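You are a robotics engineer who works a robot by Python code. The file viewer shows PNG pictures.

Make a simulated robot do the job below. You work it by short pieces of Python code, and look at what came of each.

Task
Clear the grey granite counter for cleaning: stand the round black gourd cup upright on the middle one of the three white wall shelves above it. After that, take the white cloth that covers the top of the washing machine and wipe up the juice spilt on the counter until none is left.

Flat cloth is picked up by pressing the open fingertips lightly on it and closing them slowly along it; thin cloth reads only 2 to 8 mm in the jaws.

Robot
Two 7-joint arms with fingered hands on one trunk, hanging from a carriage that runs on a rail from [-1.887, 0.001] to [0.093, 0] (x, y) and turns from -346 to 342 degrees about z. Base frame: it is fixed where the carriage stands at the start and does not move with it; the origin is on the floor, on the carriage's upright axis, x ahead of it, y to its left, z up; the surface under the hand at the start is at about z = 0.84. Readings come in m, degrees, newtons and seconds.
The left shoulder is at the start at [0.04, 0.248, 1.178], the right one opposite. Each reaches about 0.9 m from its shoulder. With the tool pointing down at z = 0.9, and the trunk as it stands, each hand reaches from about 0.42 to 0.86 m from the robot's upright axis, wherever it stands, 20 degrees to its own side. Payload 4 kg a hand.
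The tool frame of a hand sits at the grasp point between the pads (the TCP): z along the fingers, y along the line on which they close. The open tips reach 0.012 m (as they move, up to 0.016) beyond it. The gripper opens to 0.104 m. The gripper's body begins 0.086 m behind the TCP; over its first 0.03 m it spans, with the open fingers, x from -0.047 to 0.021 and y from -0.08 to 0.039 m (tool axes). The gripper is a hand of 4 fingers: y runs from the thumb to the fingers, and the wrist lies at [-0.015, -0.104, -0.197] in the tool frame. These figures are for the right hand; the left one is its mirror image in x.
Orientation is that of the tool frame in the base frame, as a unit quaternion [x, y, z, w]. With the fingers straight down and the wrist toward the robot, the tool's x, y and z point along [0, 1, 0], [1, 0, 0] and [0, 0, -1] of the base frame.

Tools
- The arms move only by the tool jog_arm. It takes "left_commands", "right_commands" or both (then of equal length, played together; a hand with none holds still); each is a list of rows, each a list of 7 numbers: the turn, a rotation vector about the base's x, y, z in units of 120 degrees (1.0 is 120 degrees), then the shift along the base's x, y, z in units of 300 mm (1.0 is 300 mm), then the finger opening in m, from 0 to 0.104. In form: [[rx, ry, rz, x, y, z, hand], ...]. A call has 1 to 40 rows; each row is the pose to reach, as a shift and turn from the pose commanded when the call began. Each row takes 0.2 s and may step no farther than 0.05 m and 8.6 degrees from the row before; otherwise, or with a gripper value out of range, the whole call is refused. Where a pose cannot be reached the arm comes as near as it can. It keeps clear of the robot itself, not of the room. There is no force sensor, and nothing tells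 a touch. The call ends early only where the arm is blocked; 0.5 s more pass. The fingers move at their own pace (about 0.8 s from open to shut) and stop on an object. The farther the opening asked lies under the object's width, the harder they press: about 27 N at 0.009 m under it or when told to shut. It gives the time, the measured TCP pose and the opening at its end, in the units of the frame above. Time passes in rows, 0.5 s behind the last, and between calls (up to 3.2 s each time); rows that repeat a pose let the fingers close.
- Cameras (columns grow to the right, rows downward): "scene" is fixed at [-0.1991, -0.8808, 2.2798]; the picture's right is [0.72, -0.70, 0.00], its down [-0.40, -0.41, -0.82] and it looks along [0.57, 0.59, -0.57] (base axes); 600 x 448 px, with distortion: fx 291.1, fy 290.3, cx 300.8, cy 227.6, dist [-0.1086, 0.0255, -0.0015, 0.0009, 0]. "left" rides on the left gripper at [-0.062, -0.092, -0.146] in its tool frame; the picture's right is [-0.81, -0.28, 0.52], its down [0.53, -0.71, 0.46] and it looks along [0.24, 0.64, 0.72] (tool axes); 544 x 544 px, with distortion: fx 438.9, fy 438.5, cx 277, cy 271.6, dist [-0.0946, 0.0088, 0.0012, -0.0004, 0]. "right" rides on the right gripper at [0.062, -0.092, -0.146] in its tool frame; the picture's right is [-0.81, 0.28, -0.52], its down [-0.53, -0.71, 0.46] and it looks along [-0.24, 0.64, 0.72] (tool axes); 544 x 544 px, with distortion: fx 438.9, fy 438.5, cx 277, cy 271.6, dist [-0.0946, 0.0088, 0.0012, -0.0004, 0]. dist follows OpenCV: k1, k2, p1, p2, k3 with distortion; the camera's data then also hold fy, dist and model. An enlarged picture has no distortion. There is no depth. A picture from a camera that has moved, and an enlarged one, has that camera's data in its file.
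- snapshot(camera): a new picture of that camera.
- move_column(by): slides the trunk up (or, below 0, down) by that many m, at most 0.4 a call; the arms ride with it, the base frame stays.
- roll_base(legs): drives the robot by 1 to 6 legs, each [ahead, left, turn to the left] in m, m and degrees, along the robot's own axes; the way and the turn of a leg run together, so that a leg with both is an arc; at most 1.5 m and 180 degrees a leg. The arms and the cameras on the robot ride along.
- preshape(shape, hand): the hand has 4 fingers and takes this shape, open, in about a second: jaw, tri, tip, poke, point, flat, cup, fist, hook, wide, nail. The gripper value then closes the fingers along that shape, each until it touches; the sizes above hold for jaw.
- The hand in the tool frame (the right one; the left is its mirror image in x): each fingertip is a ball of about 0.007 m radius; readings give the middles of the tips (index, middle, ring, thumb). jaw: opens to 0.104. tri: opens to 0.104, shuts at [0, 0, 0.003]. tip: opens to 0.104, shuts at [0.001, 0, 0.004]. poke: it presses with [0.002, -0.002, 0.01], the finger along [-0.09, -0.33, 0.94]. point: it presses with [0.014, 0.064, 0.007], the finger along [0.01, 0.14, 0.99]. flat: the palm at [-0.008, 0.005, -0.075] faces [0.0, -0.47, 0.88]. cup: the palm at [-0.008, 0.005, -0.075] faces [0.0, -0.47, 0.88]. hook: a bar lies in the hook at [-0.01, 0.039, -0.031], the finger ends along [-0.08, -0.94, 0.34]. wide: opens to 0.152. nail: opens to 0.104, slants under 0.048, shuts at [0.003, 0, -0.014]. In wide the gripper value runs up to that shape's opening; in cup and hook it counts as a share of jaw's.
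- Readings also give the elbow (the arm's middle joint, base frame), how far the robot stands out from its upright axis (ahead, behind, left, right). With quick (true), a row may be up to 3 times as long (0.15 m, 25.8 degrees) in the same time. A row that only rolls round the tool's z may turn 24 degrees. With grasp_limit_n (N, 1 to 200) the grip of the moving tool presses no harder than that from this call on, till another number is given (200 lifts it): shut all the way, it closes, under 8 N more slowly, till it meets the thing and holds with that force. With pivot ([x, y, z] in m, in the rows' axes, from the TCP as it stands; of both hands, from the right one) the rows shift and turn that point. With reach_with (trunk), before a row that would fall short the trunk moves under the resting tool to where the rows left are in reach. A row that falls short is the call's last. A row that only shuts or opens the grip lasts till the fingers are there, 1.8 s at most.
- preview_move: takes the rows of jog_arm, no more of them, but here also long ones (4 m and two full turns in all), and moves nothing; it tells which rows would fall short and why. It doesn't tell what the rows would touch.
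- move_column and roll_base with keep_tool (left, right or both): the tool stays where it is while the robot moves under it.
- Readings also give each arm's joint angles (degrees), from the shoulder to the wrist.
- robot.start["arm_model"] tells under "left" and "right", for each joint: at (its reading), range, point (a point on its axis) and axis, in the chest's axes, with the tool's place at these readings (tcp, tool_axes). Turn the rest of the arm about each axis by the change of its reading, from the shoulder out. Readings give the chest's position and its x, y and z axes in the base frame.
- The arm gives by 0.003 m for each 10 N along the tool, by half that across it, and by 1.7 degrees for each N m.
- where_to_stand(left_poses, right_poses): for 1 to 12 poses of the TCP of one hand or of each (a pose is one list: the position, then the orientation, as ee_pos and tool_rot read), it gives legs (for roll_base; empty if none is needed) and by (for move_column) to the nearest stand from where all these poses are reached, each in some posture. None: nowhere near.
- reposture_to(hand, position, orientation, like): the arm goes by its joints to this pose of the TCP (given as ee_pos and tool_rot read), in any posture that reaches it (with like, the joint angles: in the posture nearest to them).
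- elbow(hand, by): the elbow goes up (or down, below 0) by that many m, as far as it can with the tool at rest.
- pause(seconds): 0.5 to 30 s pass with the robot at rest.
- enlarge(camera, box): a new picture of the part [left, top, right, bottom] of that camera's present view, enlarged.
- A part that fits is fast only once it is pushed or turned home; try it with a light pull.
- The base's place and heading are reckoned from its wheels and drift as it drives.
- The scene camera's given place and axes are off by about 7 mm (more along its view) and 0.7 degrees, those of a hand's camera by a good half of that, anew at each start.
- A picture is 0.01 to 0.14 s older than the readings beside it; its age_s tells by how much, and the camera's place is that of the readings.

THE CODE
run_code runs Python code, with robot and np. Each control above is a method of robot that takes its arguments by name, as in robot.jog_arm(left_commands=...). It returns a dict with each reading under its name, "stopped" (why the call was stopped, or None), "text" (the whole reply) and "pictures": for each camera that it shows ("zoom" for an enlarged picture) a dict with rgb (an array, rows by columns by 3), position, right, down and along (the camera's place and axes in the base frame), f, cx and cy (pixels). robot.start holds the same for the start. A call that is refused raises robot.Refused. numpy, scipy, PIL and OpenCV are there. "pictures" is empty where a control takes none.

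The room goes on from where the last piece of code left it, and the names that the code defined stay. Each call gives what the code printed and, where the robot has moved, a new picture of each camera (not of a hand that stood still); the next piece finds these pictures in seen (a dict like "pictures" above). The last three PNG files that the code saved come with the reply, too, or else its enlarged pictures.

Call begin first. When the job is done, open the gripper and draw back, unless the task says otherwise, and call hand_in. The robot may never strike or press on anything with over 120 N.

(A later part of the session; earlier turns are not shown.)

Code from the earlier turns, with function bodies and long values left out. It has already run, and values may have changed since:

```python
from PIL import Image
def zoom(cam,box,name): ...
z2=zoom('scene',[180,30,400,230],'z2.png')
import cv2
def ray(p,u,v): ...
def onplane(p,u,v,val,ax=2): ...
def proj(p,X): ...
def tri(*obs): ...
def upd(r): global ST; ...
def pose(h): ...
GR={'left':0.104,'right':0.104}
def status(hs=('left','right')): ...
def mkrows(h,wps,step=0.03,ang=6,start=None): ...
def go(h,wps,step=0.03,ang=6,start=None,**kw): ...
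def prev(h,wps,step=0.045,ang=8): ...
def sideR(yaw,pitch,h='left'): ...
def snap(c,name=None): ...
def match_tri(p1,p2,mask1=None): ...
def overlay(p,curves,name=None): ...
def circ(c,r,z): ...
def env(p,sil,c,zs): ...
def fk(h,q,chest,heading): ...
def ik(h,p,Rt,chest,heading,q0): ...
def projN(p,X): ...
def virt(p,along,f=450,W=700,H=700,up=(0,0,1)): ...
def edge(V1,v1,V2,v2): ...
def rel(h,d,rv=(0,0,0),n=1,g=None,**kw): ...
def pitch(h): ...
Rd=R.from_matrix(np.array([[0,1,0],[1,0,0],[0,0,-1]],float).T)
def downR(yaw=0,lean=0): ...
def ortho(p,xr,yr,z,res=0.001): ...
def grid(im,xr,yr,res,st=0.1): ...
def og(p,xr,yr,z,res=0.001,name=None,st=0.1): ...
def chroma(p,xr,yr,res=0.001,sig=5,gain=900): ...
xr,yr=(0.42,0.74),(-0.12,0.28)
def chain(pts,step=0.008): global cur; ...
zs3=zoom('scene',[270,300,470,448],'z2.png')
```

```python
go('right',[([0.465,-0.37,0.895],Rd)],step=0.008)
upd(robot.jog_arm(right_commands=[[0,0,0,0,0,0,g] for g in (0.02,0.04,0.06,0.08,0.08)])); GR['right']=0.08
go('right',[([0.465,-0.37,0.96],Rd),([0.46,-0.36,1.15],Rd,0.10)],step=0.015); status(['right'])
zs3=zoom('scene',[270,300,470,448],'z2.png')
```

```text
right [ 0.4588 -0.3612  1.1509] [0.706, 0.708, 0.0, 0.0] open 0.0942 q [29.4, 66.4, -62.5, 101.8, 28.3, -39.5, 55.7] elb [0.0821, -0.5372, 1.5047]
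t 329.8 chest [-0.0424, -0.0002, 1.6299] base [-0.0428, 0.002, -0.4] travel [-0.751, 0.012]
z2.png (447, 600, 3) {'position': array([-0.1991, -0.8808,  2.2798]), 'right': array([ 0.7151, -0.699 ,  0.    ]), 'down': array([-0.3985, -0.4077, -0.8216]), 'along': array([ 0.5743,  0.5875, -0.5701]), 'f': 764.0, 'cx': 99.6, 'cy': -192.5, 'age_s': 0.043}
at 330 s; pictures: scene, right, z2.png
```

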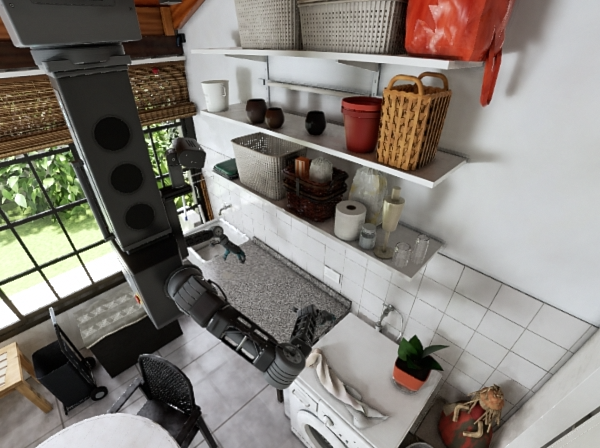

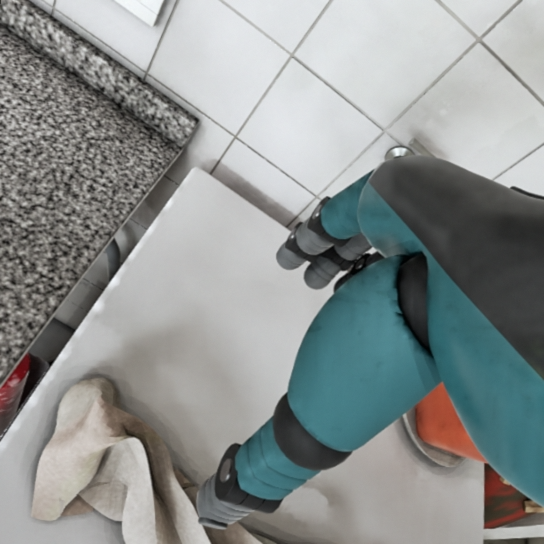

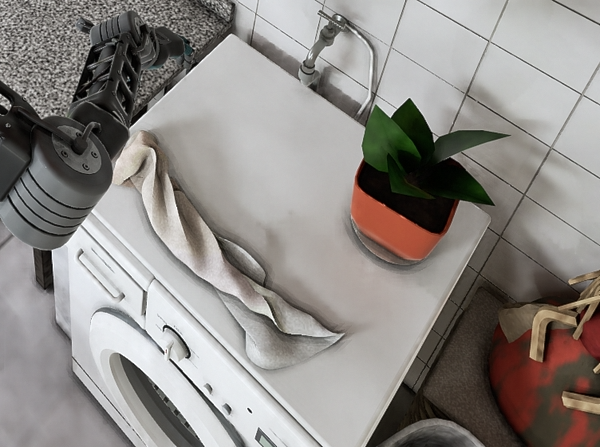

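```python
Lf=snap('left')
XR,YR=(0.33,0.88),(-0.25,0.78)
mA,cA=chroma(Lf,XR,YR,res=0.0012,sig=4)
go('left',[([0.46,0.20,1.06],downR(-25,5))],step=0.025)
Lg=snap('left')
mB,cB=chroma(Lg,XR,YR,res=0.0012,sig=4)
Image.fromarray(np.vstack([mA,mB])).save('o1.png')
m4,c4=chroma(Lg,xr,yr); print(c4[100:220,150:300].max(),c4[120:200,180:260].mean())
go('left',[([0.40,0.36,1.22],downR(0,5))],step=0.025)
go('right',[([0.38,-0.42,1.25],Rd)],step=0.025)
upd(robot.roll_base(legs=[[-0.08,0,0]])); status()
zf=zoom('scene',[185,225,365,375],'z1.png')
zg=zoom('scene',[180,30,400,230],'z2.png')
d=np.abs(cv2.GaussianBlur(zg['rgb'],(0,0),1.5).astype(int)-cv2.GaussianBlur(z2['rgb'],(0,0),1.5).astype(int)).max(-1)
Image.fromarray(np.hstack([zg['rgb'],np.dstack([np.clip(d*3,0,255).astype(np.uint8)]*3)])).save('z2.png')
```

```text
0.011603333 0.0003942119
left [0.3211 0.3589 1.2209] [0.706, 0.707, -0.03, -0.029] open 0.0967 q [-12.3, 26.5, 9.2, 119.7, 25.6, -76.1, 6.4] elb [-0.1086, 0.3993, 1.3433]
right [ 0.3009 -0.4193  1.25  ] [0.709, 0.705, 0.0, 0.001] open 0.0942 q [26.2, 93.7, -60.0, 122.1, 36.3, -33.6, 60.2] elb [-0.0706, -0.574, 1.6339]
t 341.0 chest [-0.1217, -0.0009, 1.6302] base [-0.1224, 0.0014, -0.6] travel [-0.752, 0.011]
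z1.png (447, 600, 3) {'position': array([-0.1991, -0.8808,  2.2798]), 'right': array([ 0.7151, -0.699 ,  0.    ]), 'down': array([-0.3985, -0.4077, -0.8216]), 'along': array([ 0.5743,  0.5875, -0.5701]), 'f': 824.1, 'cx': 378.1, 'cy': 7.2, 'age_s': 0.041}
z2.png (447, 600, 3) {'position': array([-0.1991, -0.8808,  2.2798]), 'right': array([ 0.7151, -0.699 ,  0.    ]), 'down': array([-0.3985, -0.4077, -0.8216]), 'along': array([ 0.5743,  0.5875, -0.5701]), 'f': 607.9, 'cx': 325.2, 'cy': 441.4, 'age_s': 0.034}
at 341 s; pictures: scene, right, left, o1.png, z1.png, z2.png
```

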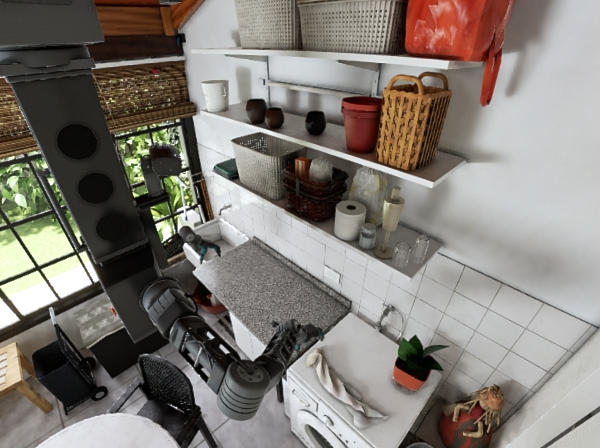

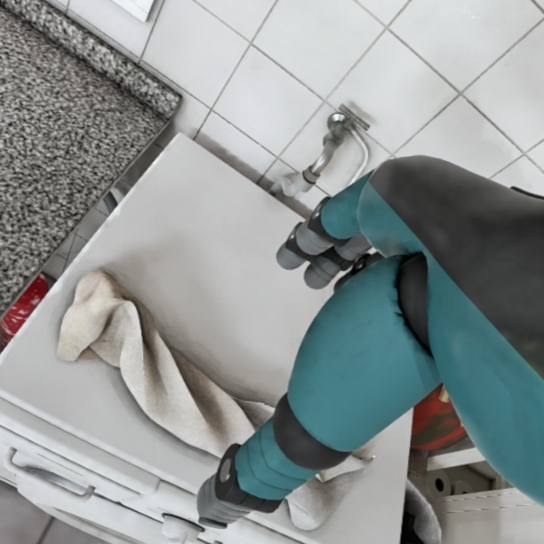

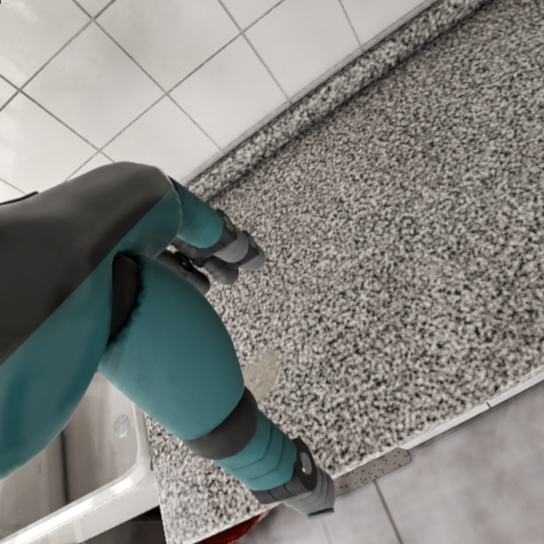

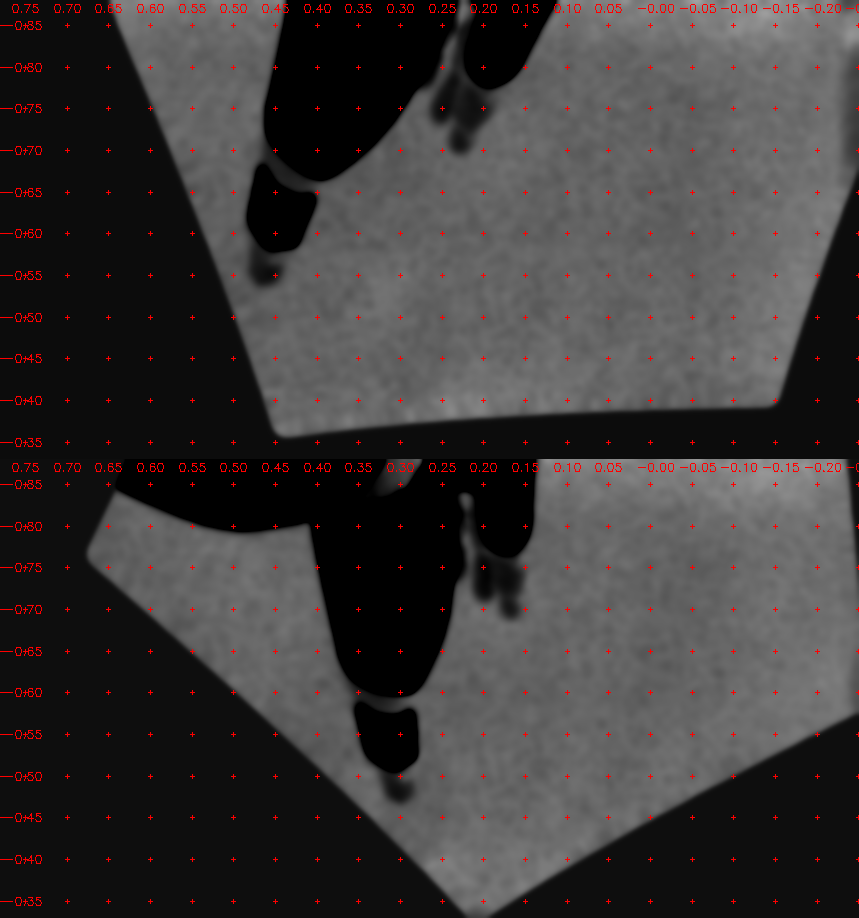

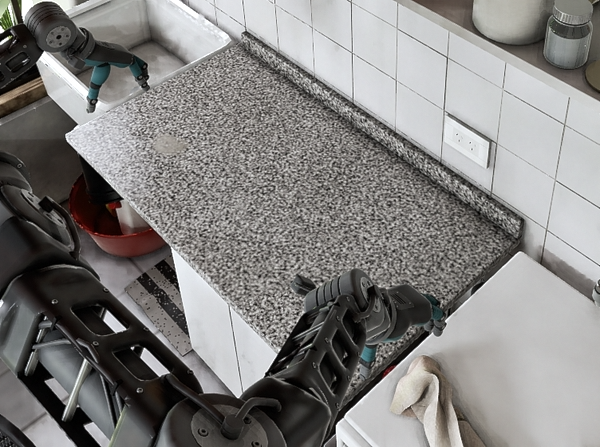

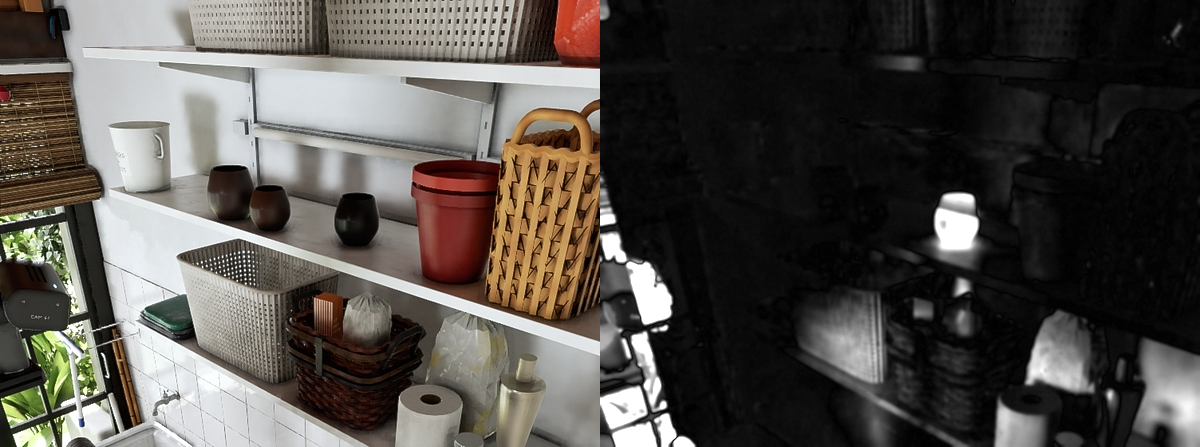

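Request:
hand_in()

```text
Handed in.
```

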